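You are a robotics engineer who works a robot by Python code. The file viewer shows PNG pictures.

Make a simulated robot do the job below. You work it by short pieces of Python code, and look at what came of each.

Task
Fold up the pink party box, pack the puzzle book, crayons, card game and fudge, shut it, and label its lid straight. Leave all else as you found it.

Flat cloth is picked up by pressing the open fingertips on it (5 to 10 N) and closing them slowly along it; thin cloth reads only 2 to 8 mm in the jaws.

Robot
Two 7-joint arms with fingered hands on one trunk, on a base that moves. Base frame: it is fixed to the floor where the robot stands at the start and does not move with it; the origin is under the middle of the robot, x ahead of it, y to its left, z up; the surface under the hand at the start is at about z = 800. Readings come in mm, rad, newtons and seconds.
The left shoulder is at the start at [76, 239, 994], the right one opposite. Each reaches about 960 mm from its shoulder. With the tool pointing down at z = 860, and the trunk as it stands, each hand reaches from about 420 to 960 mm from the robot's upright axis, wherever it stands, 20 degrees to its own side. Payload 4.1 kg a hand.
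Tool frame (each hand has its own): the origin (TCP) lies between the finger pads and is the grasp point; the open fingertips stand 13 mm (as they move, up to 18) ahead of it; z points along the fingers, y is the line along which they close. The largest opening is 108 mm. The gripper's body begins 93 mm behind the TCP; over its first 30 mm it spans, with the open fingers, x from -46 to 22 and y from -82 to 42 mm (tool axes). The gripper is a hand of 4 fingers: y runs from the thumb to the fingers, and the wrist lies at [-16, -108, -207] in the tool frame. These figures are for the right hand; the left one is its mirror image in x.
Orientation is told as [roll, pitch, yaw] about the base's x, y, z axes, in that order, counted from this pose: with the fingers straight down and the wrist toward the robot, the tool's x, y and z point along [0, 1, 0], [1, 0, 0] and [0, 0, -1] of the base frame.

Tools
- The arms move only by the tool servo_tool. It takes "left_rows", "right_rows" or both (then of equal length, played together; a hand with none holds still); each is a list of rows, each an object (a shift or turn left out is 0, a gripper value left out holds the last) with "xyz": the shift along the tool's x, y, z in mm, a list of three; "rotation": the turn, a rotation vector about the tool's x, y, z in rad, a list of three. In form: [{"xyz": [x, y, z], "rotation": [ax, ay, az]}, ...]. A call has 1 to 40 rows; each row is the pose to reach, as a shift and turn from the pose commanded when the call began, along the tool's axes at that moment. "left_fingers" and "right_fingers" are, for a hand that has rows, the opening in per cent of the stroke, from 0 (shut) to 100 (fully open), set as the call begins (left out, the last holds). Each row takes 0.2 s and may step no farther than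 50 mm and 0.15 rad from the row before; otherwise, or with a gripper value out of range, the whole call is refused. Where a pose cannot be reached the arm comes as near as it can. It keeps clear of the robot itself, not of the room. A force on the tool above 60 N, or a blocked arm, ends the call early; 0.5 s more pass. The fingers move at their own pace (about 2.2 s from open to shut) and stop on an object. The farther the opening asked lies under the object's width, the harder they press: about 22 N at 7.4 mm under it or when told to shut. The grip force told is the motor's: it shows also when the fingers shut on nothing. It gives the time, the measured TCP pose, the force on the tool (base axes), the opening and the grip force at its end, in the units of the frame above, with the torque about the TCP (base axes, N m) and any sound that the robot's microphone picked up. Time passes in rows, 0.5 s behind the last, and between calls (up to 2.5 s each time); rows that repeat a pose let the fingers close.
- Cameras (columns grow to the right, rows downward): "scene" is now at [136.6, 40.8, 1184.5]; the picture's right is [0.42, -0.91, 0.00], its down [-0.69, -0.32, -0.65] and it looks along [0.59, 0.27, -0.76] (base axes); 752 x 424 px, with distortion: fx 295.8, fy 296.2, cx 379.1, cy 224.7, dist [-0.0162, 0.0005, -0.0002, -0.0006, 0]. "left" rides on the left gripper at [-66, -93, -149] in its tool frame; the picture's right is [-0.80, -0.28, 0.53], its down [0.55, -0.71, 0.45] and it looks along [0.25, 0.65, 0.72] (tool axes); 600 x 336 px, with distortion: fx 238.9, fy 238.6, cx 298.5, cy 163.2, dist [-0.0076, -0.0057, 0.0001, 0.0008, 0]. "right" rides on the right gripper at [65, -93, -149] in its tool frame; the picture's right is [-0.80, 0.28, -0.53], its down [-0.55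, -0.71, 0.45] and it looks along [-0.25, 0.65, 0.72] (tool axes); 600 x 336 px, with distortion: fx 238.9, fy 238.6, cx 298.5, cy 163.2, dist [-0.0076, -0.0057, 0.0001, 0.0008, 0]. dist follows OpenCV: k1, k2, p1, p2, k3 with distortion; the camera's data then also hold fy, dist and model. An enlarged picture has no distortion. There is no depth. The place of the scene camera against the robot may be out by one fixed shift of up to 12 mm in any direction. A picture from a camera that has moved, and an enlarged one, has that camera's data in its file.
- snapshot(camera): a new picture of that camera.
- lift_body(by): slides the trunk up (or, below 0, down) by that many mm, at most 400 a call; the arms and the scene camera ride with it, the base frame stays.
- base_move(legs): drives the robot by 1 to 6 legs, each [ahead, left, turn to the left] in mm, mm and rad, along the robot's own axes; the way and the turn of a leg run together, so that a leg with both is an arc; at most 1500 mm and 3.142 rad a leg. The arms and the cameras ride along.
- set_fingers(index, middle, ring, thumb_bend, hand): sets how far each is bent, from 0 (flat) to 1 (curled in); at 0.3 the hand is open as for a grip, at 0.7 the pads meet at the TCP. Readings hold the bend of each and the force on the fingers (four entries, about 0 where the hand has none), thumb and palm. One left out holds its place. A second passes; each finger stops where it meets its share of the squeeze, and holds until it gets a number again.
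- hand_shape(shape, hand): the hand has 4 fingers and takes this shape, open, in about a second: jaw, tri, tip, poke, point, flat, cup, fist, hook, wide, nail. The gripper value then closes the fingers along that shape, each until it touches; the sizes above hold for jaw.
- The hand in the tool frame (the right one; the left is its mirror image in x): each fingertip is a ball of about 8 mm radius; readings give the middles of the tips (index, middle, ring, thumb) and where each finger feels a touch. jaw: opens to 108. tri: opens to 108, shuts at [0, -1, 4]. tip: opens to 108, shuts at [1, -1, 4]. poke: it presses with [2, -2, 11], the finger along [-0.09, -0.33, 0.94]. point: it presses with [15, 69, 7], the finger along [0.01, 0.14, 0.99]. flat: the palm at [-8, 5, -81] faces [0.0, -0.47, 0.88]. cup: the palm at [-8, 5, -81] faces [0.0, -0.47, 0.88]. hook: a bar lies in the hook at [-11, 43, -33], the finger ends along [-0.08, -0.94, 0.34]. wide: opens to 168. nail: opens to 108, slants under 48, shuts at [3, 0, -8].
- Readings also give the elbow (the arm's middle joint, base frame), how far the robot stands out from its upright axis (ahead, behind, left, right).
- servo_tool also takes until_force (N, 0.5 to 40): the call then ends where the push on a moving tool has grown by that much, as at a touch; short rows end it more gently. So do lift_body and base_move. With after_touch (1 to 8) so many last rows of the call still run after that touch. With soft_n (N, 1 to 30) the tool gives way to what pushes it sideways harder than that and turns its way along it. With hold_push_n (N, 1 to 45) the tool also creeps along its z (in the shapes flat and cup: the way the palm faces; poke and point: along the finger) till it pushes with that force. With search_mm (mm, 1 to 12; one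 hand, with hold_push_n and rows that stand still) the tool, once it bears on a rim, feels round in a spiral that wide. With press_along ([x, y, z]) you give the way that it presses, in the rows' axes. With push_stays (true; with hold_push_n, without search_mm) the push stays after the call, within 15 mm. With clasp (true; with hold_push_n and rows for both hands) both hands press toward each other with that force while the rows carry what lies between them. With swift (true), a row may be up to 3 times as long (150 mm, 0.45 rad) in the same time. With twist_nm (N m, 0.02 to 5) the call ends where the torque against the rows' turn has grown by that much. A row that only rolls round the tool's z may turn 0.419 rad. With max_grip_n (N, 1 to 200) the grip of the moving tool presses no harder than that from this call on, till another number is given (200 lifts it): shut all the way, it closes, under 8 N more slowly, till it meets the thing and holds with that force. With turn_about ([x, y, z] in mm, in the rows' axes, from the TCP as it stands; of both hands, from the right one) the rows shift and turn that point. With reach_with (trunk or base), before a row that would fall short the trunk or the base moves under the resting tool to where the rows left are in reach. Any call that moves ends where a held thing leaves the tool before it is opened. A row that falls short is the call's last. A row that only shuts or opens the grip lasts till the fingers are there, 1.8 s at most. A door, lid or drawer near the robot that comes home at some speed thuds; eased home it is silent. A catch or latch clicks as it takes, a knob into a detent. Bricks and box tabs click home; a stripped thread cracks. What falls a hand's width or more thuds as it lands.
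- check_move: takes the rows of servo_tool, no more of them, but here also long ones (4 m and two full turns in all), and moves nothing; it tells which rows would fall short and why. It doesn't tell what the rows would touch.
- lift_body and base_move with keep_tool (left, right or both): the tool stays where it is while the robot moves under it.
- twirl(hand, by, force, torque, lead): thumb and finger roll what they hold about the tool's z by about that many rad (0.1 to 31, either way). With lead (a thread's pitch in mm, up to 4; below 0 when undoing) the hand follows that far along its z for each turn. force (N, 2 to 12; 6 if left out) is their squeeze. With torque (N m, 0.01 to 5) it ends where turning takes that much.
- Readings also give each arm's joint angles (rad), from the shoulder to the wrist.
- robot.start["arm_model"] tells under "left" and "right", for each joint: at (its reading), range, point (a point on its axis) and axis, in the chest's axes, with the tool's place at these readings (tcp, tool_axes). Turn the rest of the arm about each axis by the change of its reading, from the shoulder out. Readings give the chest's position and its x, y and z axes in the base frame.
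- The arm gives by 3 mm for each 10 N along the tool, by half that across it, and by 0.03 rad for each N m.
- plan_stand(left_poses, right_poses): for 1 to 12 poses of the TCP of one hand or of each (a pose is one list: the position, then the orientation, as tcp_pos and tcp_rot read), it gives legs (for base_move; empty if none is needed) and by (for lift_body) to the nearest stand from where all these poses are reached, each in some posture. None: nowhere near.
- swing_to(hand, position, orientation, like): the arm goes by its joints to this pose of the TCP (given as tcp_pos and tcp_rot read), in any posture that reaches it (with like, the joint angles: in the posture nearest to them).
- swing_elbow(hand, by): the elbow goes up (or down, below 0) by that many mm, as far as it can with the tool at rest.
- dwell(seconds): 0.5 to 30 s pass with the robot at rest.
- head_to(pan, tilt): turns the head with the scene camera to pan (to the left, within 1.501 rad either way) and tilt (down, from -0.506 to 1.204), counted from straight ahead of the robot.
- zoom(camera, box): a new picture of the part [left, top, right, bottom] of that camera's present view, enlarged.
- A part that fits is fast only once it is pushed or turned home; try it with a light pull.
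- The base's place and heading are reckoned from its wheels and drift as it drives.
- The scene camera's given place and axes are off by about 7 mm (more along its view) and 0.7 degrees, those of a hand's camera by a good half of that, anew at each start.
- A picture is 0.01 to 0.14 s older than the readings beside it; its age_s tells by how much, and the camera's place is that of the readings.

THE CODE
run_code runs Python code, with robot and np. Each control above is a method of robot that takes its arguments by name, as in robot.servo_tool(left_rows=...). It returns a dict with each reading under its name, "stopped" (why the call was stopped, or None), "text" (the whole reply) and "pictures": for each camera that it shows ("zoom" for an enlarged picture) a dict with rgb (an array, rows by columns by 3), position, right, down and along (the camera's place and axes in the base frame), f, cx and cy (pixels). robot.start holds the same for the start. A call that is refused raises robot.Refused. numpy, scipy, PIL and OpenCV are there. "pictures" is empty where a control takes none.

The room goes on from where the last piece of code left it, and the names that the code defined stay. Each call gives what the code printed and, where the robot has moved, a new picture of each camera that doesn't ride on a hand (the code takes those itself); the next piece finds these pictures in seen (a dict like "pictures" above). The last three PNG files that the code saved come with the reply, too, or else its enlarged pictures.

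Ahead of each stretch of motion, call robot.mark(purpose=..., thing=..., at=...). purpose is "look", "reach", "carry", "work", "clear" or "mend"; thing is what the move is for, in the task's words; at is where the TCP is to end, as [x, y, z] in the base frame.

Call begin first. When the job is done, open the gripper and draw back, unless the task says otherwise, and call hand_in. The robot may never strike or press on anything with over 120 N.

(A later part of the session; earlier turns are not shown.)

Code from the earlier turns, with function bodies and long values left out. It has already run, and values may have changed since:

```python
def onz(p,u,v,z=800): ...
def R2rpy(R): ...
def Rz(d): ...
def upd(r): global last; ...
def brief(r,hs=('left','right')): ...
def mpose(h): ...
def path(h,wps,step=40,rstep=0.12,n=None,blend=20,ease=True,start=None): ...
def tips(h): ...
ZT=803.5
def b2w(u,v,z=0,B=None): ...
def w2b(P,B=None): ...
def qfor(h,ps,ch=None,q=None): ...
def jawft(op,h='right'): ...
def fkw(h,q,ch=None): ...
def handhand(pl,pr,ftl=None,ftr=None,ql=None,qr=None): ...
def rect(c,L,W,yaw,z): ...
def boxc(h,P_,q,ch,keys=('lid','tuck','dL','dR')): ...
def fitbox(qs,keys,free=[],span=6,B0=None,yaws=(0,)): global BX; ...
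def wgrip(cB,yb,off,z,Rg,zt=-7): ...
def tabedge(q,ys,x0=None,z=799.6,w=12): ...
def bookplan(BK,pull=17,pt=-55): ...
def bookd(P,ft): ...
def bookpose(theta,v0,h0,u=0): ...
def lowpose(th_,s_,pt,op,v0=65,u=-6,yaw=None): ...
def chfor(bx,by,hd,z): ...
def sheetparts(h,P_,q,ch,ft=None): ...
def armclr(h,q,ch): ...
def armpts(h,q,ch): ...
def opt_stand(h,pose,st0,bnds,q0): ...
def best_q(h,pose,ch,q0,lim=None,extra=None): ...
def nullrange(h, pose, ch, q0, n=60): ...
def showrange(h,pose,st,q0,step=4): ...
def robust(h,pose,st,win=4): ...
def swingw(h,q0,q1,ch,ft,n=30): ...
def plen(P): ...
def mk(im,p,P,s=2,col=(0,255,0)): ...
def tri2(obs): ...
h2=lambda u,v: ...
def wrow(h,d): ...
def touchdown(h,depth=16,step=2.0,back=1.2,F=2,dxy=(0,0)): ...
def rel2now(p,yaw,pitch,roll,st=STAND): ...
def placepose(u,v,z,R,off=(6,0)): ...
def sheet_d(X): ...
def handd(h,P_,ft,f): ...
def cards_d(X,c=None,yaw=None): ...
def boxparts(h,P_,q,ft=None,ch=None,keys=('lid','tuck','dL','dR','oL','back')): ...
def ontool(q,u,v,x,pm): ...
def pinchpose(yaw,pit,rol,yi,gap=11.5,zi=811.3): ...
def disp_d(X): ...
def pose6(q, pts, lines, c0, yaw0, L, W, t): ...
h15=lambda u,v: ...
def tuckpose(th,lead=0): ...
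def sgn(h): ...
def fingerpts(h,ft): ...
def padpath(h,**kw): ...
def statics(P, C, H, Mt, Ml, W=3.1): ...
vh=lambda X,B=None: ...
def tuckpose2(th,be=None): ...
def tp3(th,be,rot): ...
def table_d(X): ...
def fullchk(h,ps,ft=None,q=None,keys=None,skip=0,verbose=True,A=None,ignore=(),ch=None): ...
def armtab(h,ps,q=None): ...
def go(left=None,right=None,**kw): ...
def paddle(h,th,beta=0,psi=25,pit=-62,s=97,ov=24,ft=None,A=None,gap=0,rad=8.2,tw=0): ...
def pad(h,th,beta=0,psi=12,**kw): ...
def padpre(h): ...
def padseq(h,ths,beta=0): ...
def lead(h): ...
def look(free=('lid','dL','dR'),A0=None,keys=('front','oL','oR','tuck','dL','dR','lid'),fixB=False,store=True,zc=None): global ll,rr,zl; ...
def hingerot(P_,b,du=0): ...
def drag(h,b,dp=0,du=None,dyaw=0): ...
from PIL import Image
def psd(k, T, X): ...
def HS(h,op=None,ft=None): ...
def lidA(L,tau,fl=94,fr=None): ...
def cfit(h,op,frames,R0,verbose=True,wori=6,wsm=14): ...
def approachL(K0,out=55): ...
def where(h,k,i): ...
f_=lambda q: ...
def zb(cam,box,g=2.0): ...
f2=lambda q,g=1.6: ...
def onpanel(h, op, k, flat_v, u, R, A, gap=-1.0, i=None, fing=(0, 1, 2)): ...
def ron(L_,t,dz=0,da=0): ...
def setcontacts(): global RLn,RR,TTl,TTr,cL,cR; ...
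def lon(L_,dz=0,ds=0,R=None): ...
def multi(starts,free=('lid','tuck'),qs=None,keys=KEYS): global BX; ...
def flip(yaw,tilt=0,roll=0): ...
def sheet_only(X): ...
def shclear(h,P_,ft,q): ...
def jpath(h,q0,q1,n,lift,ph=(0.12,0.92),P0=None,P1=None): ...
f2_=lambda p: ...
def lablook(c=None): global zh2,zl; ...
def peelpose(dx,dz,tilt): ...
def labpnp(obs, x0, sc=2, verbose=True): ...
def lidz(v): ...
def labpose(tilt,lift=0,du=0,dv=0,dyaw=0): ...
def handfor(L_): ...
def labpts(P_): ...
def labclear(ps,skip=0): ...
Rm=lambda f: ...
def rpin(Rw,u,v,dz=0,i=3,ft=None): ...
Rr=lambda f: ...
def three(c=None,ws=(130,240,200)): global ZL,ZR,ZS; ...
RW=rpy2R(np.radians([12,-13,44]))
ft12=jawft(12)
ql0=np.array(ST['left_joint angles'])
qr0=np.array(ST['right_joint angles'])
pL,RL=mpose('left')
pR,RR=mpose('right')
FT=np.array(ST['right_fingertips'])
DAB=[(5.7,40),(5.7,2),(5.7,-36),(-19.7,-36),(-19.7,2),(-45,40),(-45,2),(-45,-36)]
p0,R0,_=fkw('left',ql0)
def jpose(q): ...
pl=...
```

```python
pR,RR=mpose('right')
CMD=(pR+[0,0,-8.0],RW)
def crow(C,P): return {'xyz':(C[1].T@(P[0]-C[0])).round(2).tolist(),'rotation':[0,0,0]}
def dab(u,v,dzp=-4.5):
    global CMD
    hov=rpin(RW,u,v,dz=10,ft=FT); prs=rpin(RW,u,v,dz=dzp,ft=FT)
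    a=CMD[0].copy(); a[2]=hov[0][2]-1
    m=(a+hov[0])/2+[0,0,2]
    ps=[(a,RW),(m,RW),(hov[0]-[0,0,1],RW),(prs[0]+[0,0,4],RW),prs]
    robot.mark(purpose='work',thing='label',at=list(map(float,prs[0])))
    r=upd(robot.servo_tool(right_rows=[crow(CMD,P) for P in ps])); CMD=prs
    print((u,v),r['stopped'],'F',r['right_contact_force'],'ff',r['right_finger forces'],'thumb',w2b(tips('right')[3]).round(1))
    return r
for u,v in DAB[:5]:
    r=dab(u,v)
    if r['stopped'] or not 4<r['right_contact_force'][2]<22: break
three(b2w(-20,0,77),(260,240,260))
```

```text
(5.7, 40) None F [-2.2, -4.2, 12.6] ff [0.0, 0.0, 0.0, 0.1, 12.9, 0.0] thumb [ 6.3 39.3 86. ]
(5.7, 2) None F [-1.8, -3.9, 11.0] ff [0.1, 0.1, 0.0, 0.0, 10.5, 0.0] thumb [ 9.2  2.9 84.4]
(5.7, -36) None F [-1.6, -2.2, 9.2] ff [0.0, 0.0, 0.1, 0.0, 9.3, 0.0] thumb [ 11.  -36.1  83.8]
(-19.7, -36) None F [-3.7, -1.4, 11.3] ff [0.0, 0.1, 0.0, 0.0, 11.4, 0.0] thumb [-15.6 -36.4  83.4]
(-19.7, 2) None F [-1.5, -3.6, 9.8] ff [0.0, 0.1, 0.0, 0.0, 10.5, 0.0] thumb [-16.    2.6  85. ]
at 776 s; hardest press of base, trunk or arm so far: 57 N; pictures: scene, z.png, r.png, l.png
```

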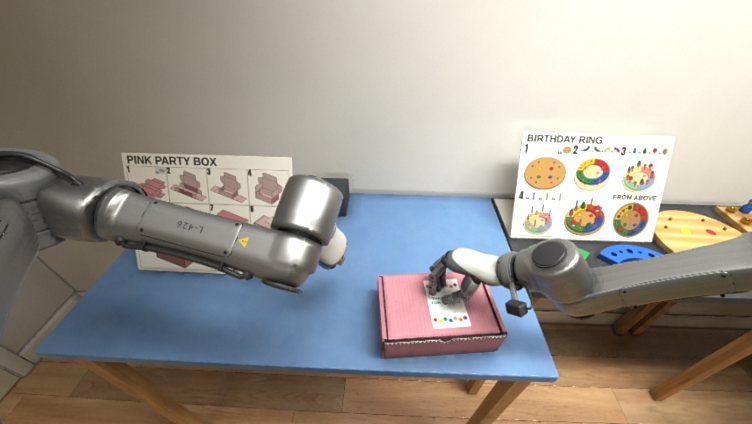

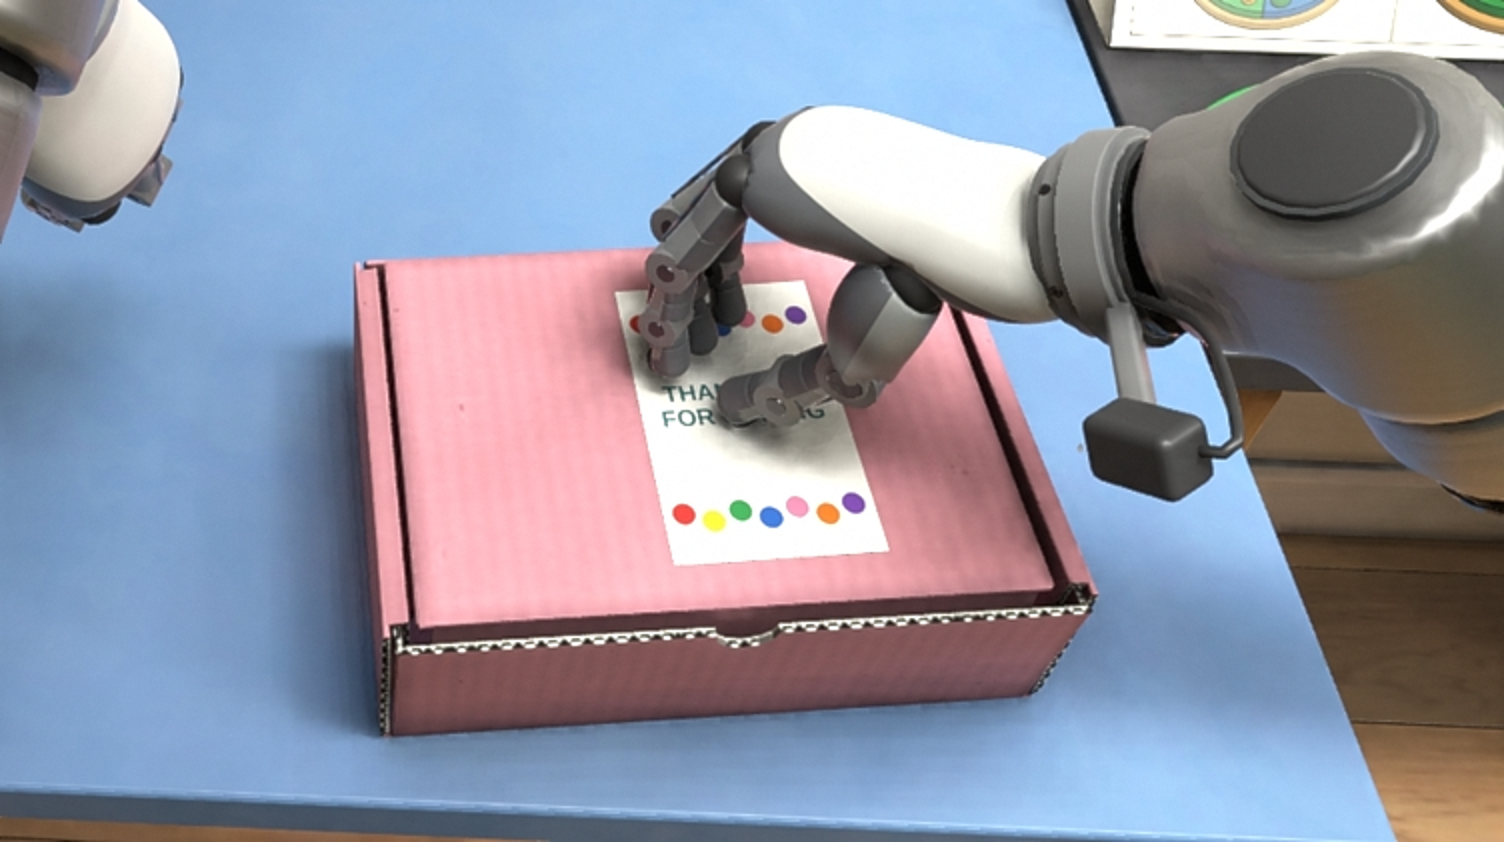

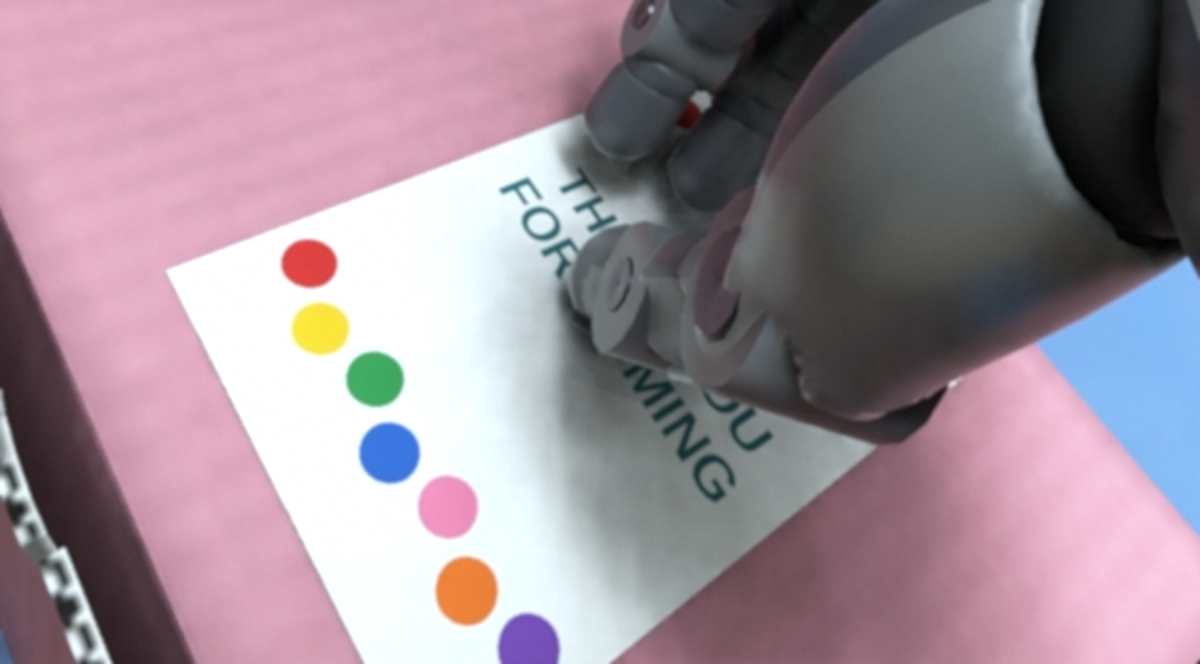

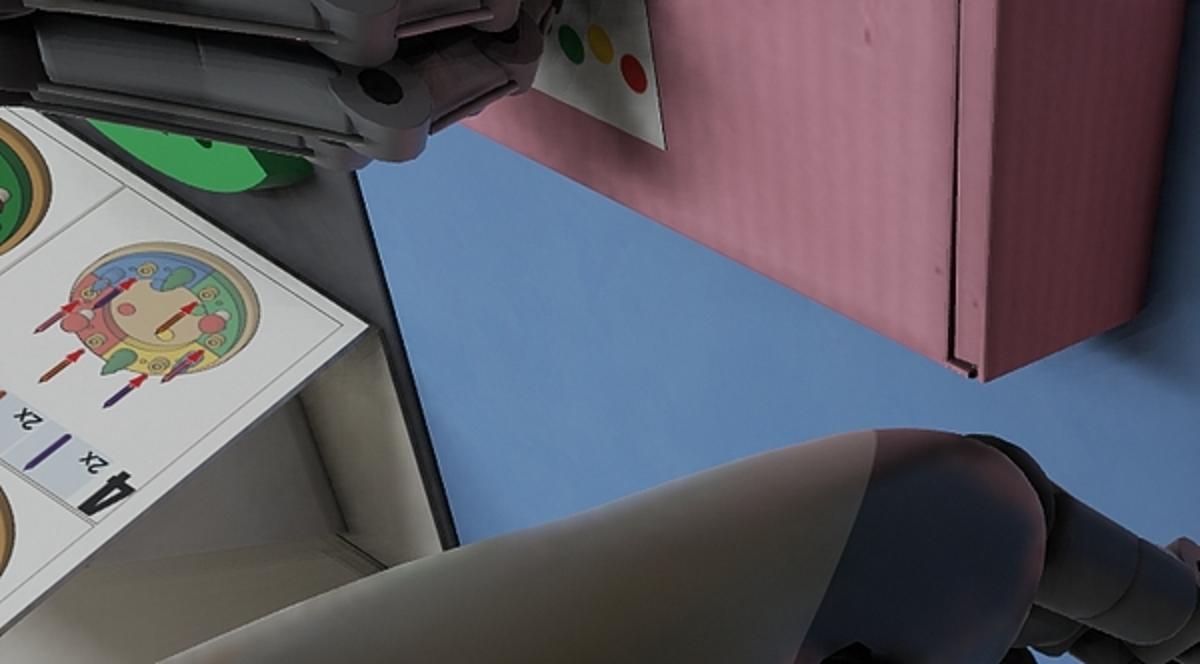

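```python
for u,v in [(-48.5,40),(-48.5,2),(-48.5,-36)]:
    r=dab(u,v)
    if r['stopped'] or not 4<r['right_contact_force'][2]<22: break
# plan the retreat of the right hand
pR,RR=mpose('right')
wr=[(pR+[0,0,35],RW),(pR+[-10,-130,130],Rz(np.radians(-12))@RW)]
pr=path('right',wr,step=40,blend=25)
fts=[jawft(min(100,12+9*(i+1))) for i in range(len(pr))]
fullchk('right',pr,ft=fts); print([p.round(0).tolist() for p,R in pr], min(armtab('right',pr)))
fullchk('right',pr,ft=jawft(100),skip=len(pr)-1)
three(b2w(-20,0,77),(260,240,260))
```

```text
(-48.5, 40) None F [-4.8, -2.6, 14.2] ff [0.0, 0.0, 0.1, 0.0, 15.1, 0.0] thumb [-44.7  40.6  87.2]
(-48.5, 2) None F [-0.6, -3.9, 11.3] ff [0.0, 0.1, 0.0, 0.0, 11.1, 0.0] thumb [-45.5   2.4  84. ]
(-48.5, -36) None F [-1.1, -3.8, 9.9] ff [0.1, 0.1, 0.0, 0.0, 9.7, 0.0] thumb [-47.1 -36.9  83.1]
   right 6 err 0.0 mg 0.24 [(24, 'lid', 'thumb_tip', 0), (36, 'tuck', 'thumb_tip', 0), (42, 'front', 'thumb_tip', 0), (56, 'dR', 'thumb_tip', 0), (58, 'iR', 'thumb_tip', 1)] q [ 1.52  1.81 -2.03  2.19 -0.44  0.28  2.01]
[[318.0, -106.0, 919.0], [317.0, -126.0, 944.0], [314.0, -156.0, 966.0], [312.0, -186.0, 988.0], [310.0, -213.0, 1007.0], [308.0, -233.0, 1022.0]] 194
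   right 6 err 0.0 mg 0.24 [(142, 'oR', 'middle_tip', 5), (143, 'iR', 'middle_tip', 5), (145, 'dR', 'middle_tip', 5), (145, 'lid', 'middle_tip', 5), (147, 'front', 'thumb_tip', 5)] q [ 1.52  1.81 -2.03  2.19 -0.44  0.28  2.01]
at 780 s; hardest press of base, trunk or arm so far: 57 N; pictures: scene, z.png, r.png, l.png
```

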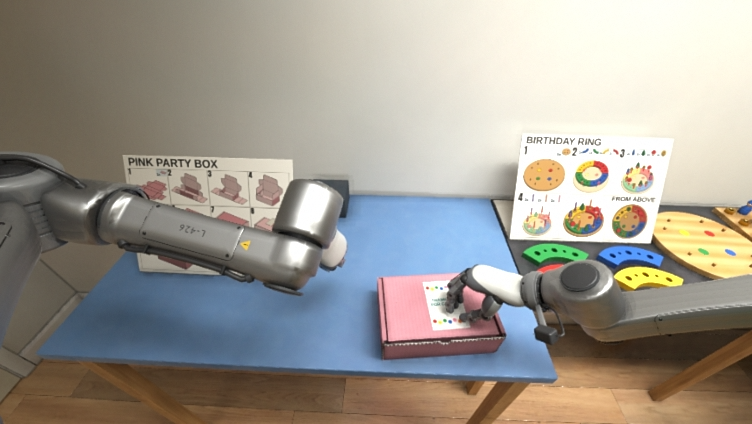

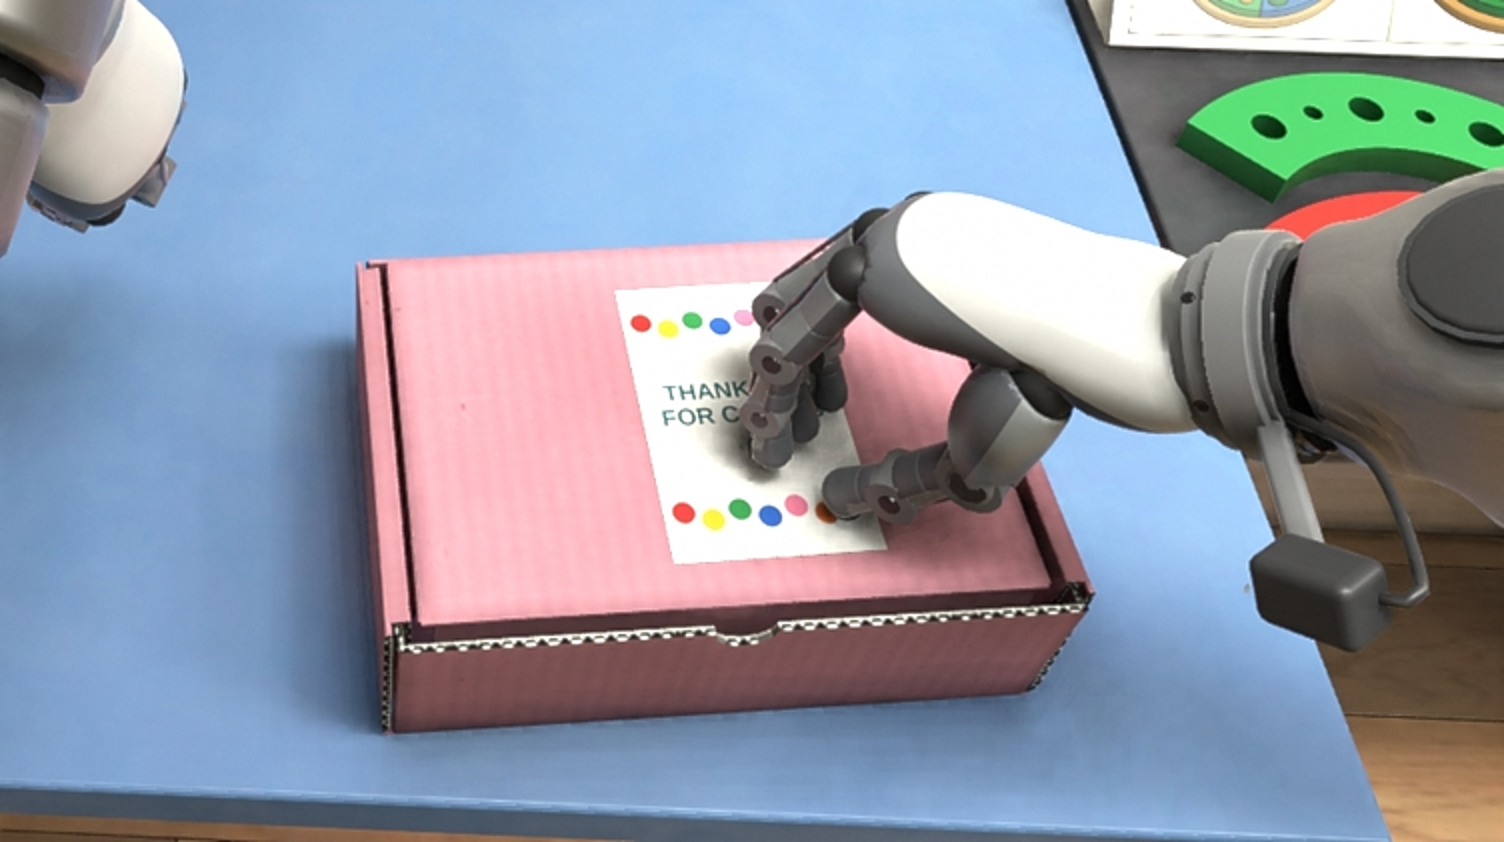

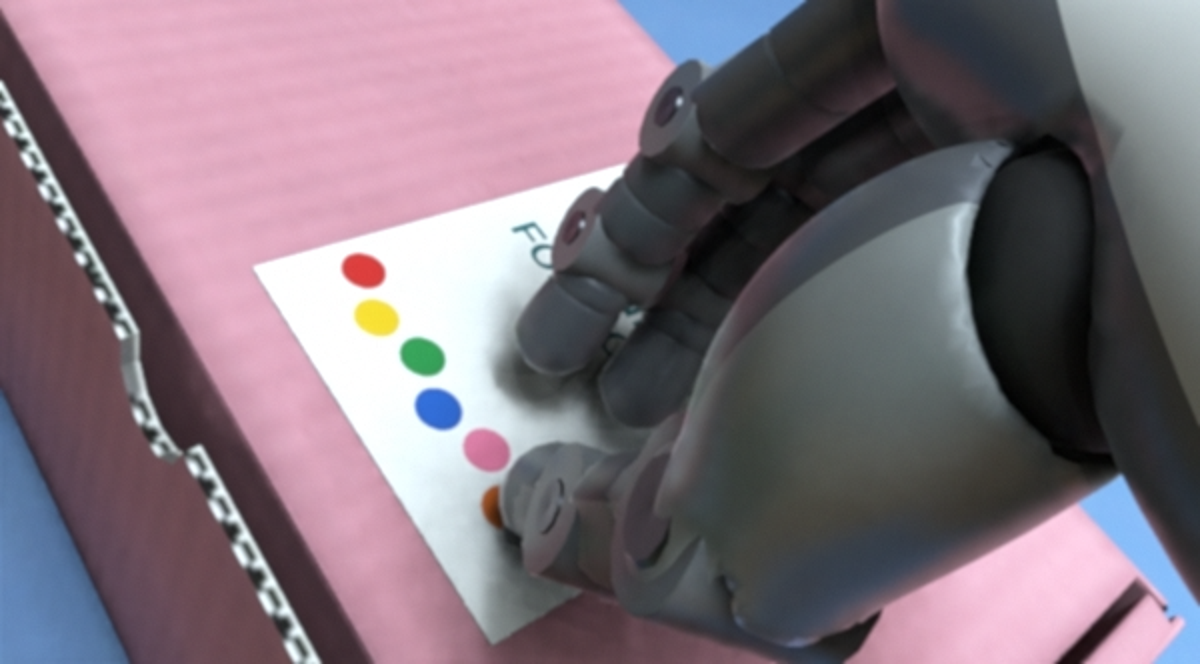

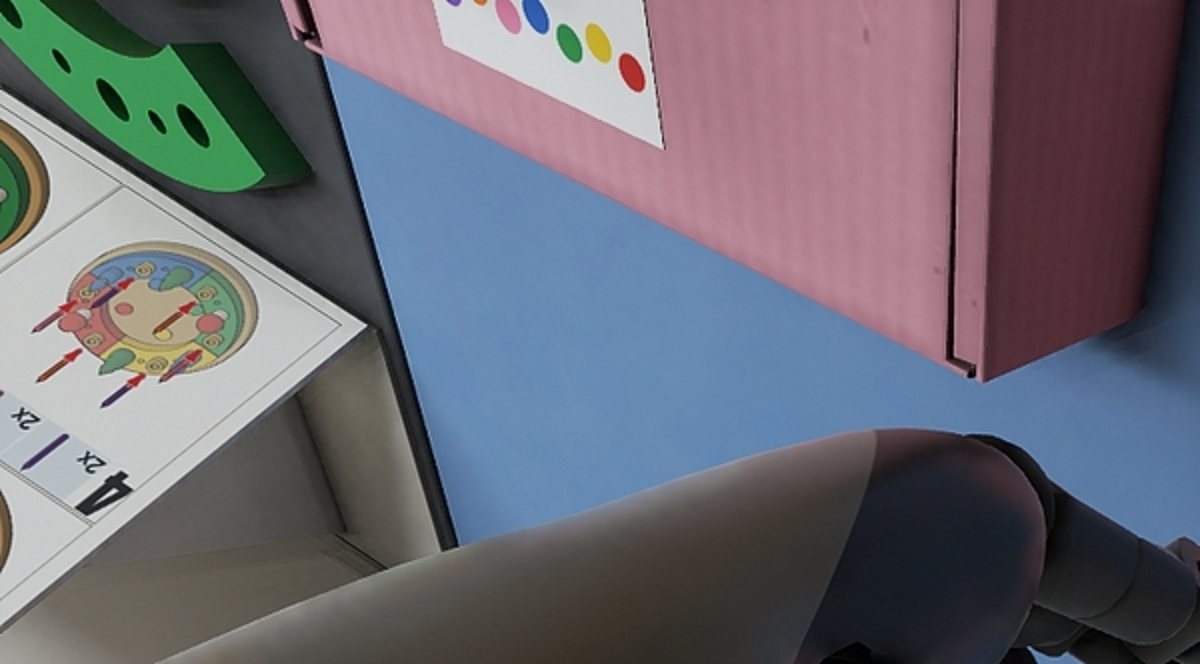

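```python
robot.mark(purpose='clear',thing='label',at=list(map(float,pr[-1][0])))
r=go(right=[(pR+[0,0,18],RW),(pR+[0,-6,42],RW)])
pr=path('right',[wr[-1]],step=30)
if fullchk('right',pr,ft=[jawft(min(100,12+9*(i+1))) for i in range(len(pr))])>15:
    r=go(right=pr,rf=100)
r=upd(robot.dwell(seconds=1.5)); brief(r)
three(b2w(0,0,60),(260,300,260))
```

```text
t=780.8 stopped=None
 right: p=[ 320.2 -108.4  931.2] rpy=[ 12.1 -13.1  44.1] F=[-0.6, -0.2, 0.8] M=[-0.02, -0.03, -0.03] w=11.4 g=0.0 ff=[0.1, 0.1, 0.0, 0.0, 0.1, 0.0]
   right 7 err 0.0 mg 0.23 [(47, 'lid', 'thumb_tip', 0), (55, 'tuck', 'thumb_tip', 0), (59, 'dR', 'thumb_tip', 0), (59, 'front', 'thumb_tip', 0), (60, 'iR', 'thumb_tip', 0)] q [ 1.53  1.81 -2.05  2.2  -0.44  0.28  2.01]
t=782.6 stopped=None
 right: p=[ 307.9 -232.5 1018.6] rpy=[ 12.1 -13.1  43.4] F=[0.3, 0.3, 0.9] M=[-0.02, 0.0, -0.01] w=104.7 g=0.0 ff=[0.0, 0.1, 0.0, 0.1, 0.0, 0.0]
t=784.1 stopped=None
 left: p=[400.1 219.1 979.8] rpy=[ 40.3  48.5 -83.5] F=[-0.1, 0.2, 0.2] M=[-0.02, -0.01, 0.03] w=102.9 g=0.2 ff=[0.0, 0.0, 0.1, 0.1, 0.0, 0.1]
 right: p=[ 308.  -232.2 1018.3] rpy=[ 12.2 -13.2  43.6] F=[0.3, 1.1, -0.7] M=[-0.02, 0.01, -0.02] w=105.2 g=0.0 ff=[0.0, 0.0, 0.1, 0.1, 0.1, 0.0]
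  >left_mean force: [0.06, 0.26, -0.3]
  >right_mean force: [0.02, 0.1, 0.08]
at 784 s; hardest press of base, trunk or arm so far: 57 N; pictures: scene, z.png, r.png, l.png
```

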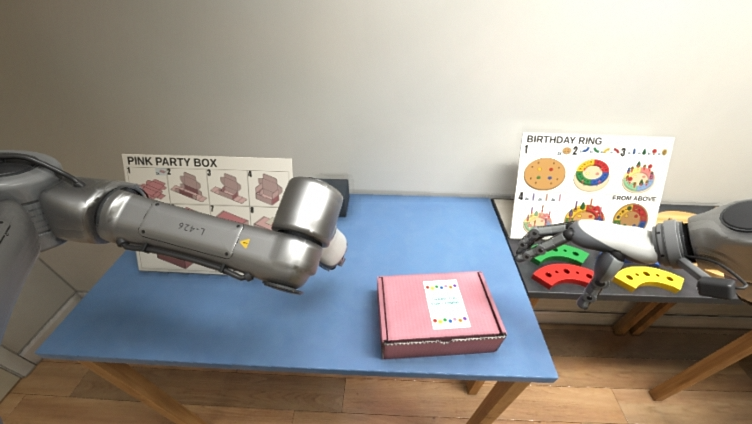

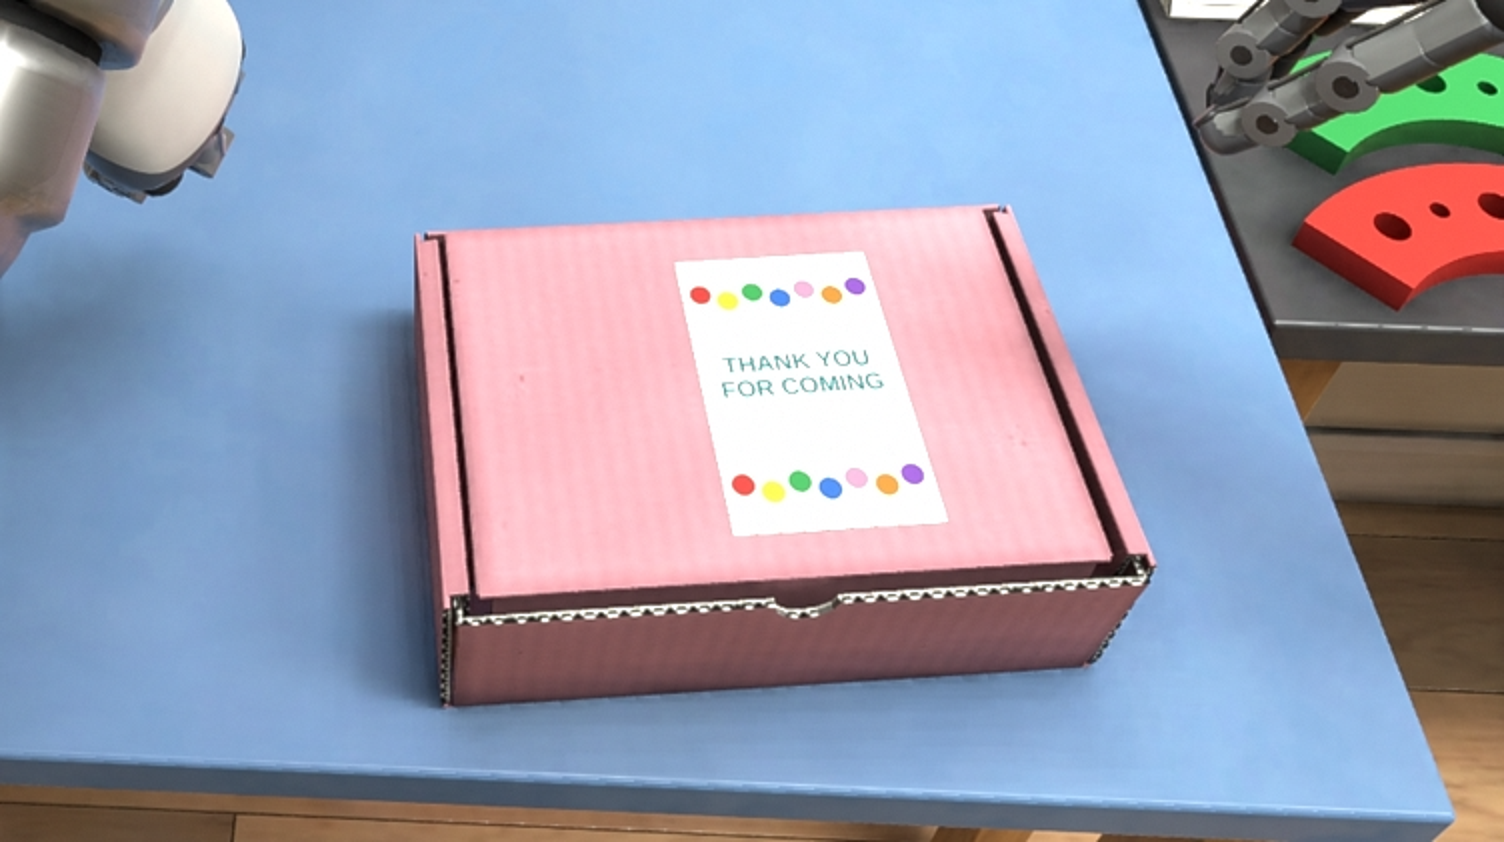

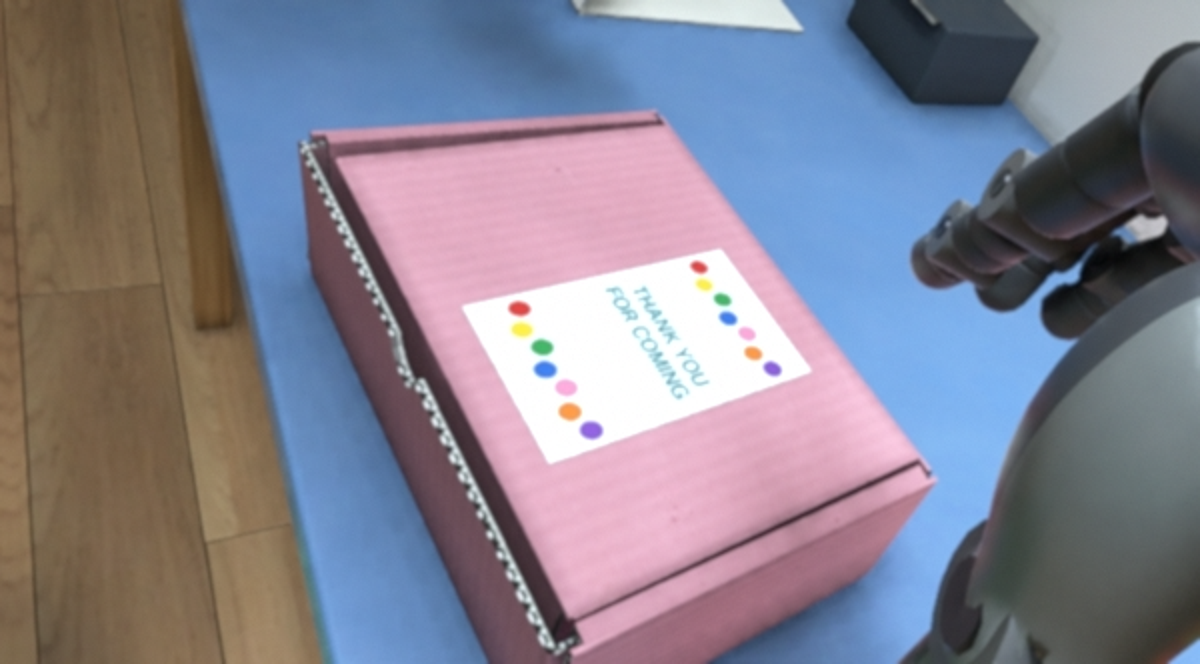

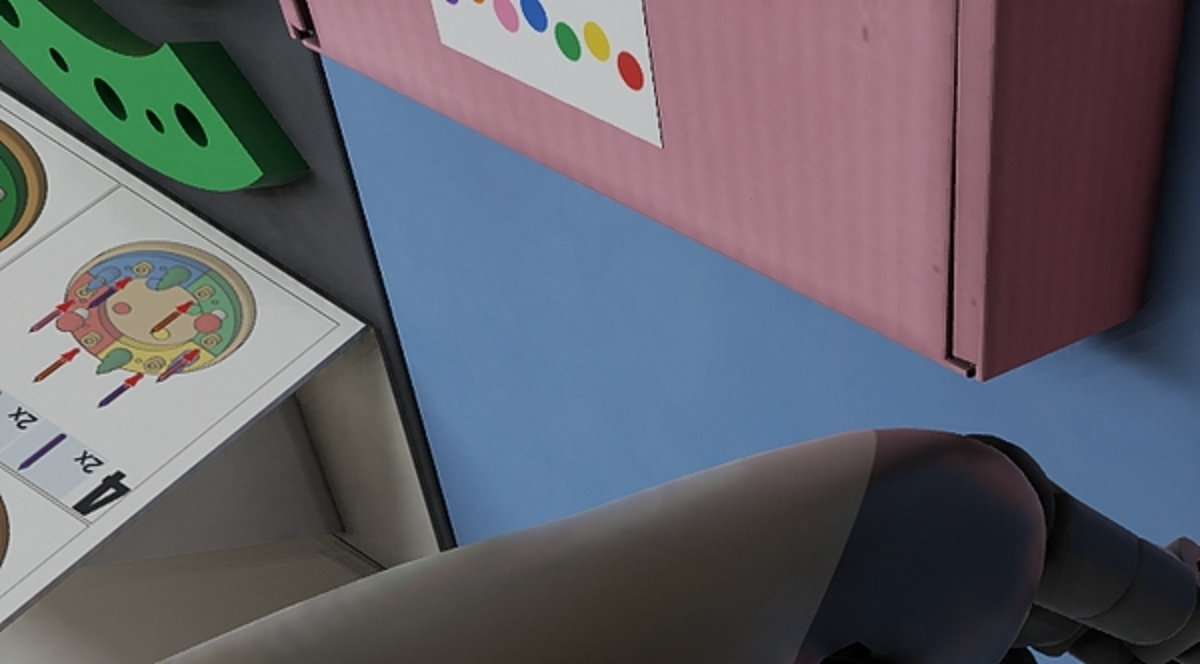

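```python
zl_=ZT+76.0
lab=[(675,262),(864,252),(948,521),(733,536)]; lid=[(444,236),(984,210),(1112,560),(478,597)]
Lw=np.array([onz(ZS,*f2_(p),z=zl_) for p in lab]); Dw=np.array([onz(ZS,*f2_(p),z=zl_) for p in lid])
ang=lambda a,b:np.degrees(np.arctan2(b[1]-a[1],b[0]-a[0]))
print('label',[w2b(p).round(1)[:2] for p in Lw]); print('lid',[w2b(p).round(1)[:2] for p in Dw])
print('label sides',ang(Lw[3],Lw[0]),ang(Lw[2],Lw[1]),'ends',ang(Lw[1],Lw[0])-90,ang(Lw[2],Lw[3])-90)
print('lid sides',ang(Dw[3],Dw[0]),ang(Dw[2],Dw[1]),'ends',ang(Dw[1],Dw[0])-90,ang(Dw[2],Dw[3])-90)
Image.fromarray(robot.start['pictures']['scene']['rgb']).resize((1504,848),Image.BICUBIC).save('start.png')
q=robot.snapshot(camera='right')['pictures']['right']; Image.fromarray(q['rgb']).resize((1200,672),Image.BICUBIC).save('r.png')
q=robot.zoom(camera='scene',box=[370,290,520,375])['pictures']['zoom']; Image.fromarray(q['rgb']).resize((q['rgb'].shape[1]*2,q['rgb'].shape[0]*2),Image.BICUBIC).save('z.png')
```

```text
label [array([19. , 60.7]), array([-57.4,  61.6]), array([-57.5, -54.4]), array([ 18.6, -55.9])]
lid [array([109.7,  78.3]), array([-112. ,   80.1]), array([-109.6,  -71.6]), array([108.4, -73. ])]
label sides 5.0931785186914915 4.924746083552069 ends 5.592595295590968 6.017017557769961
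lid sides 5.39353470470884 3.978683022304868 ends 5.348958660072711 5.245499796715549
at 784 s; hardest press of base, trunk or arm so far: 57 N; pictures: start.png, r.png, z.png
```

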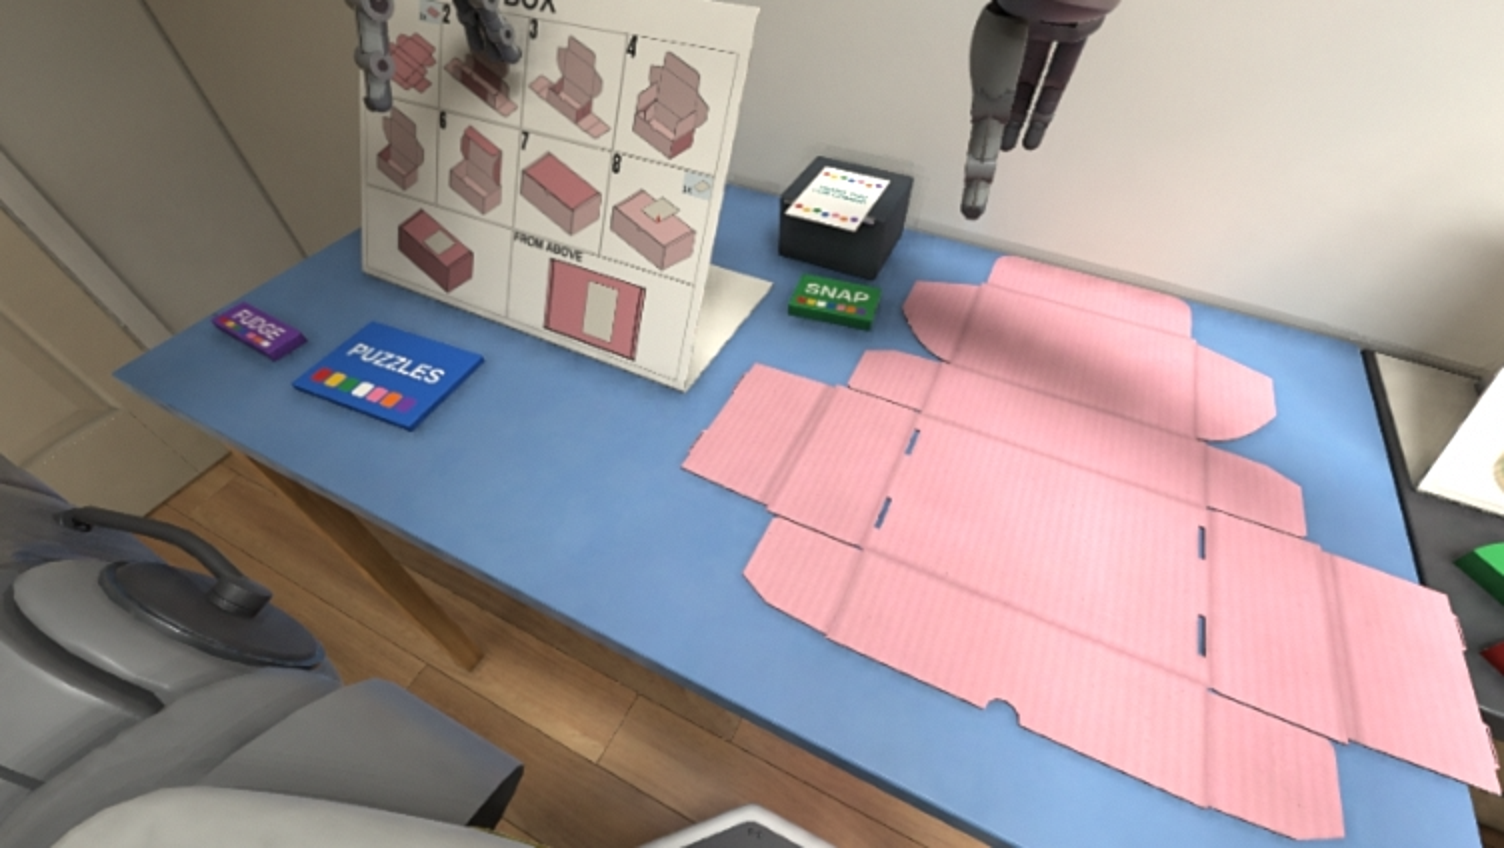

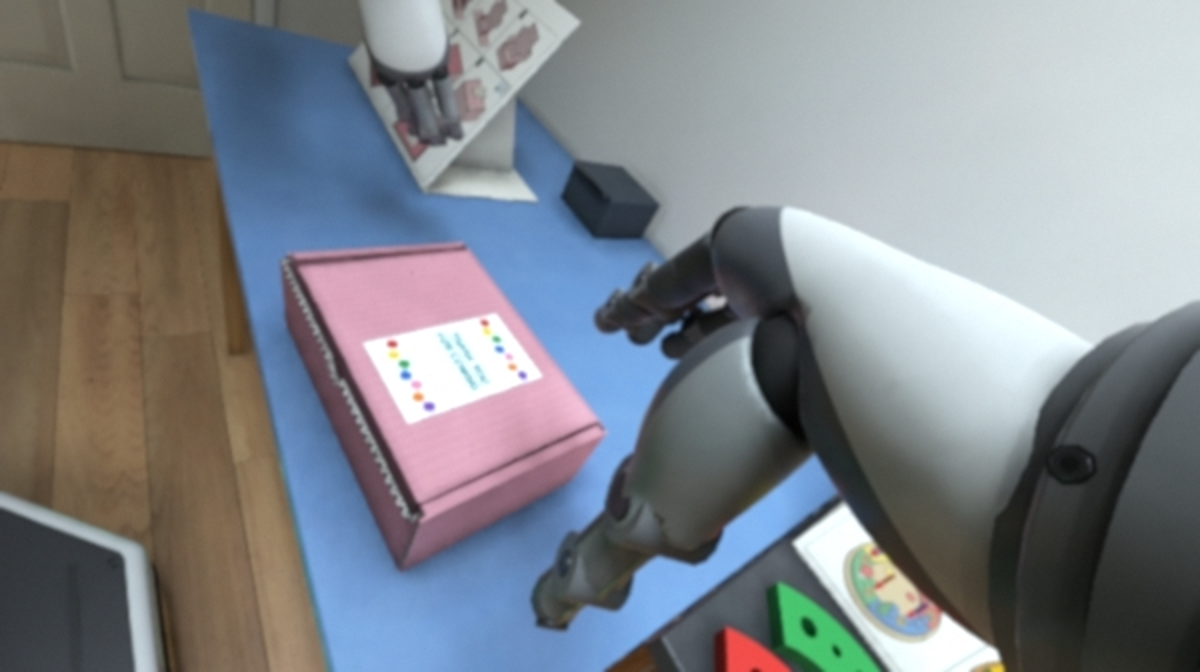

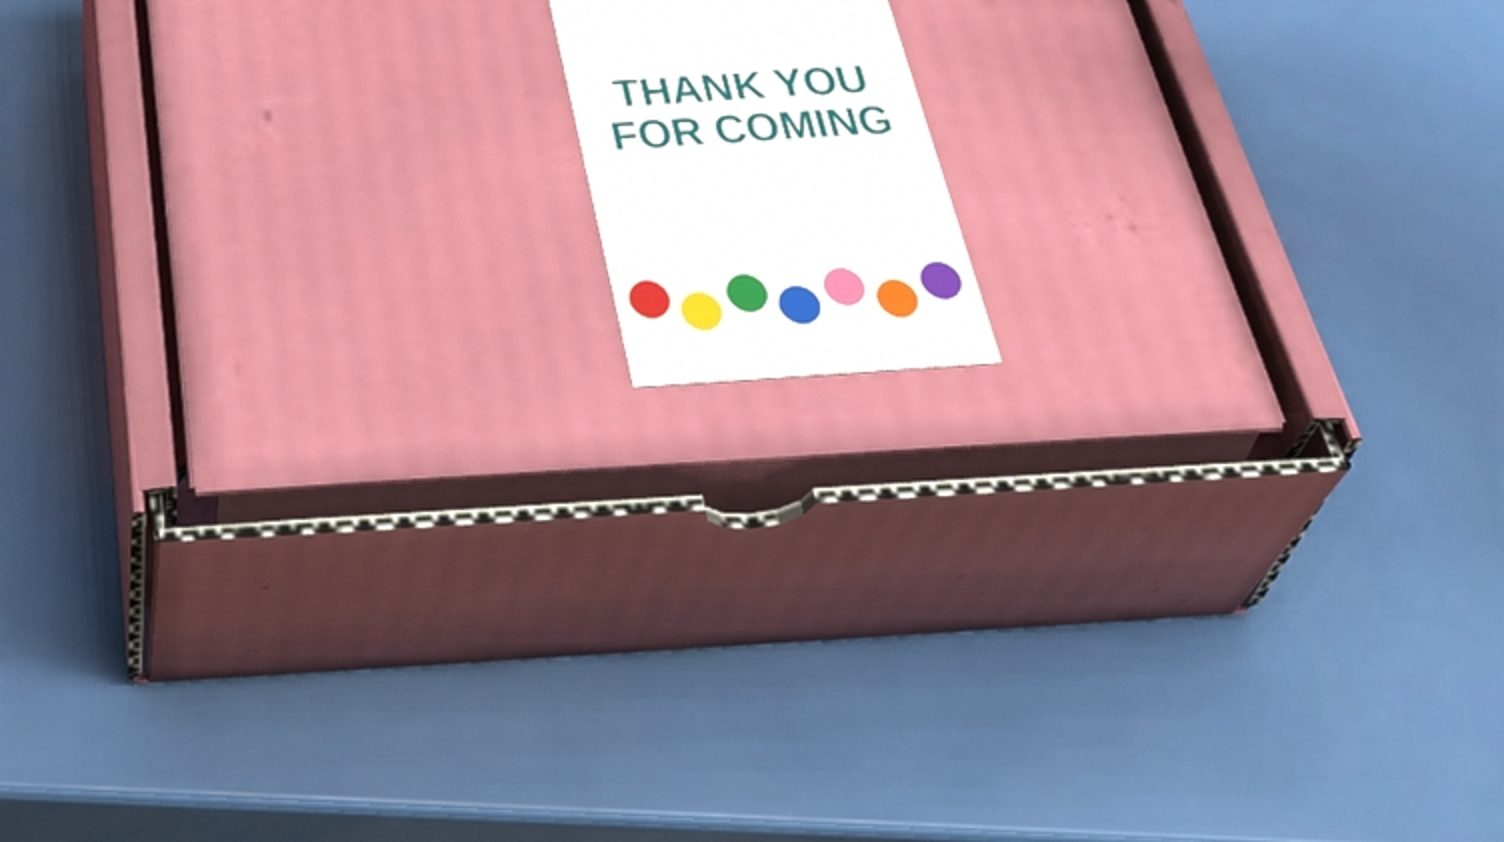

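Request:
hand_in()

```text
Handed in.
```

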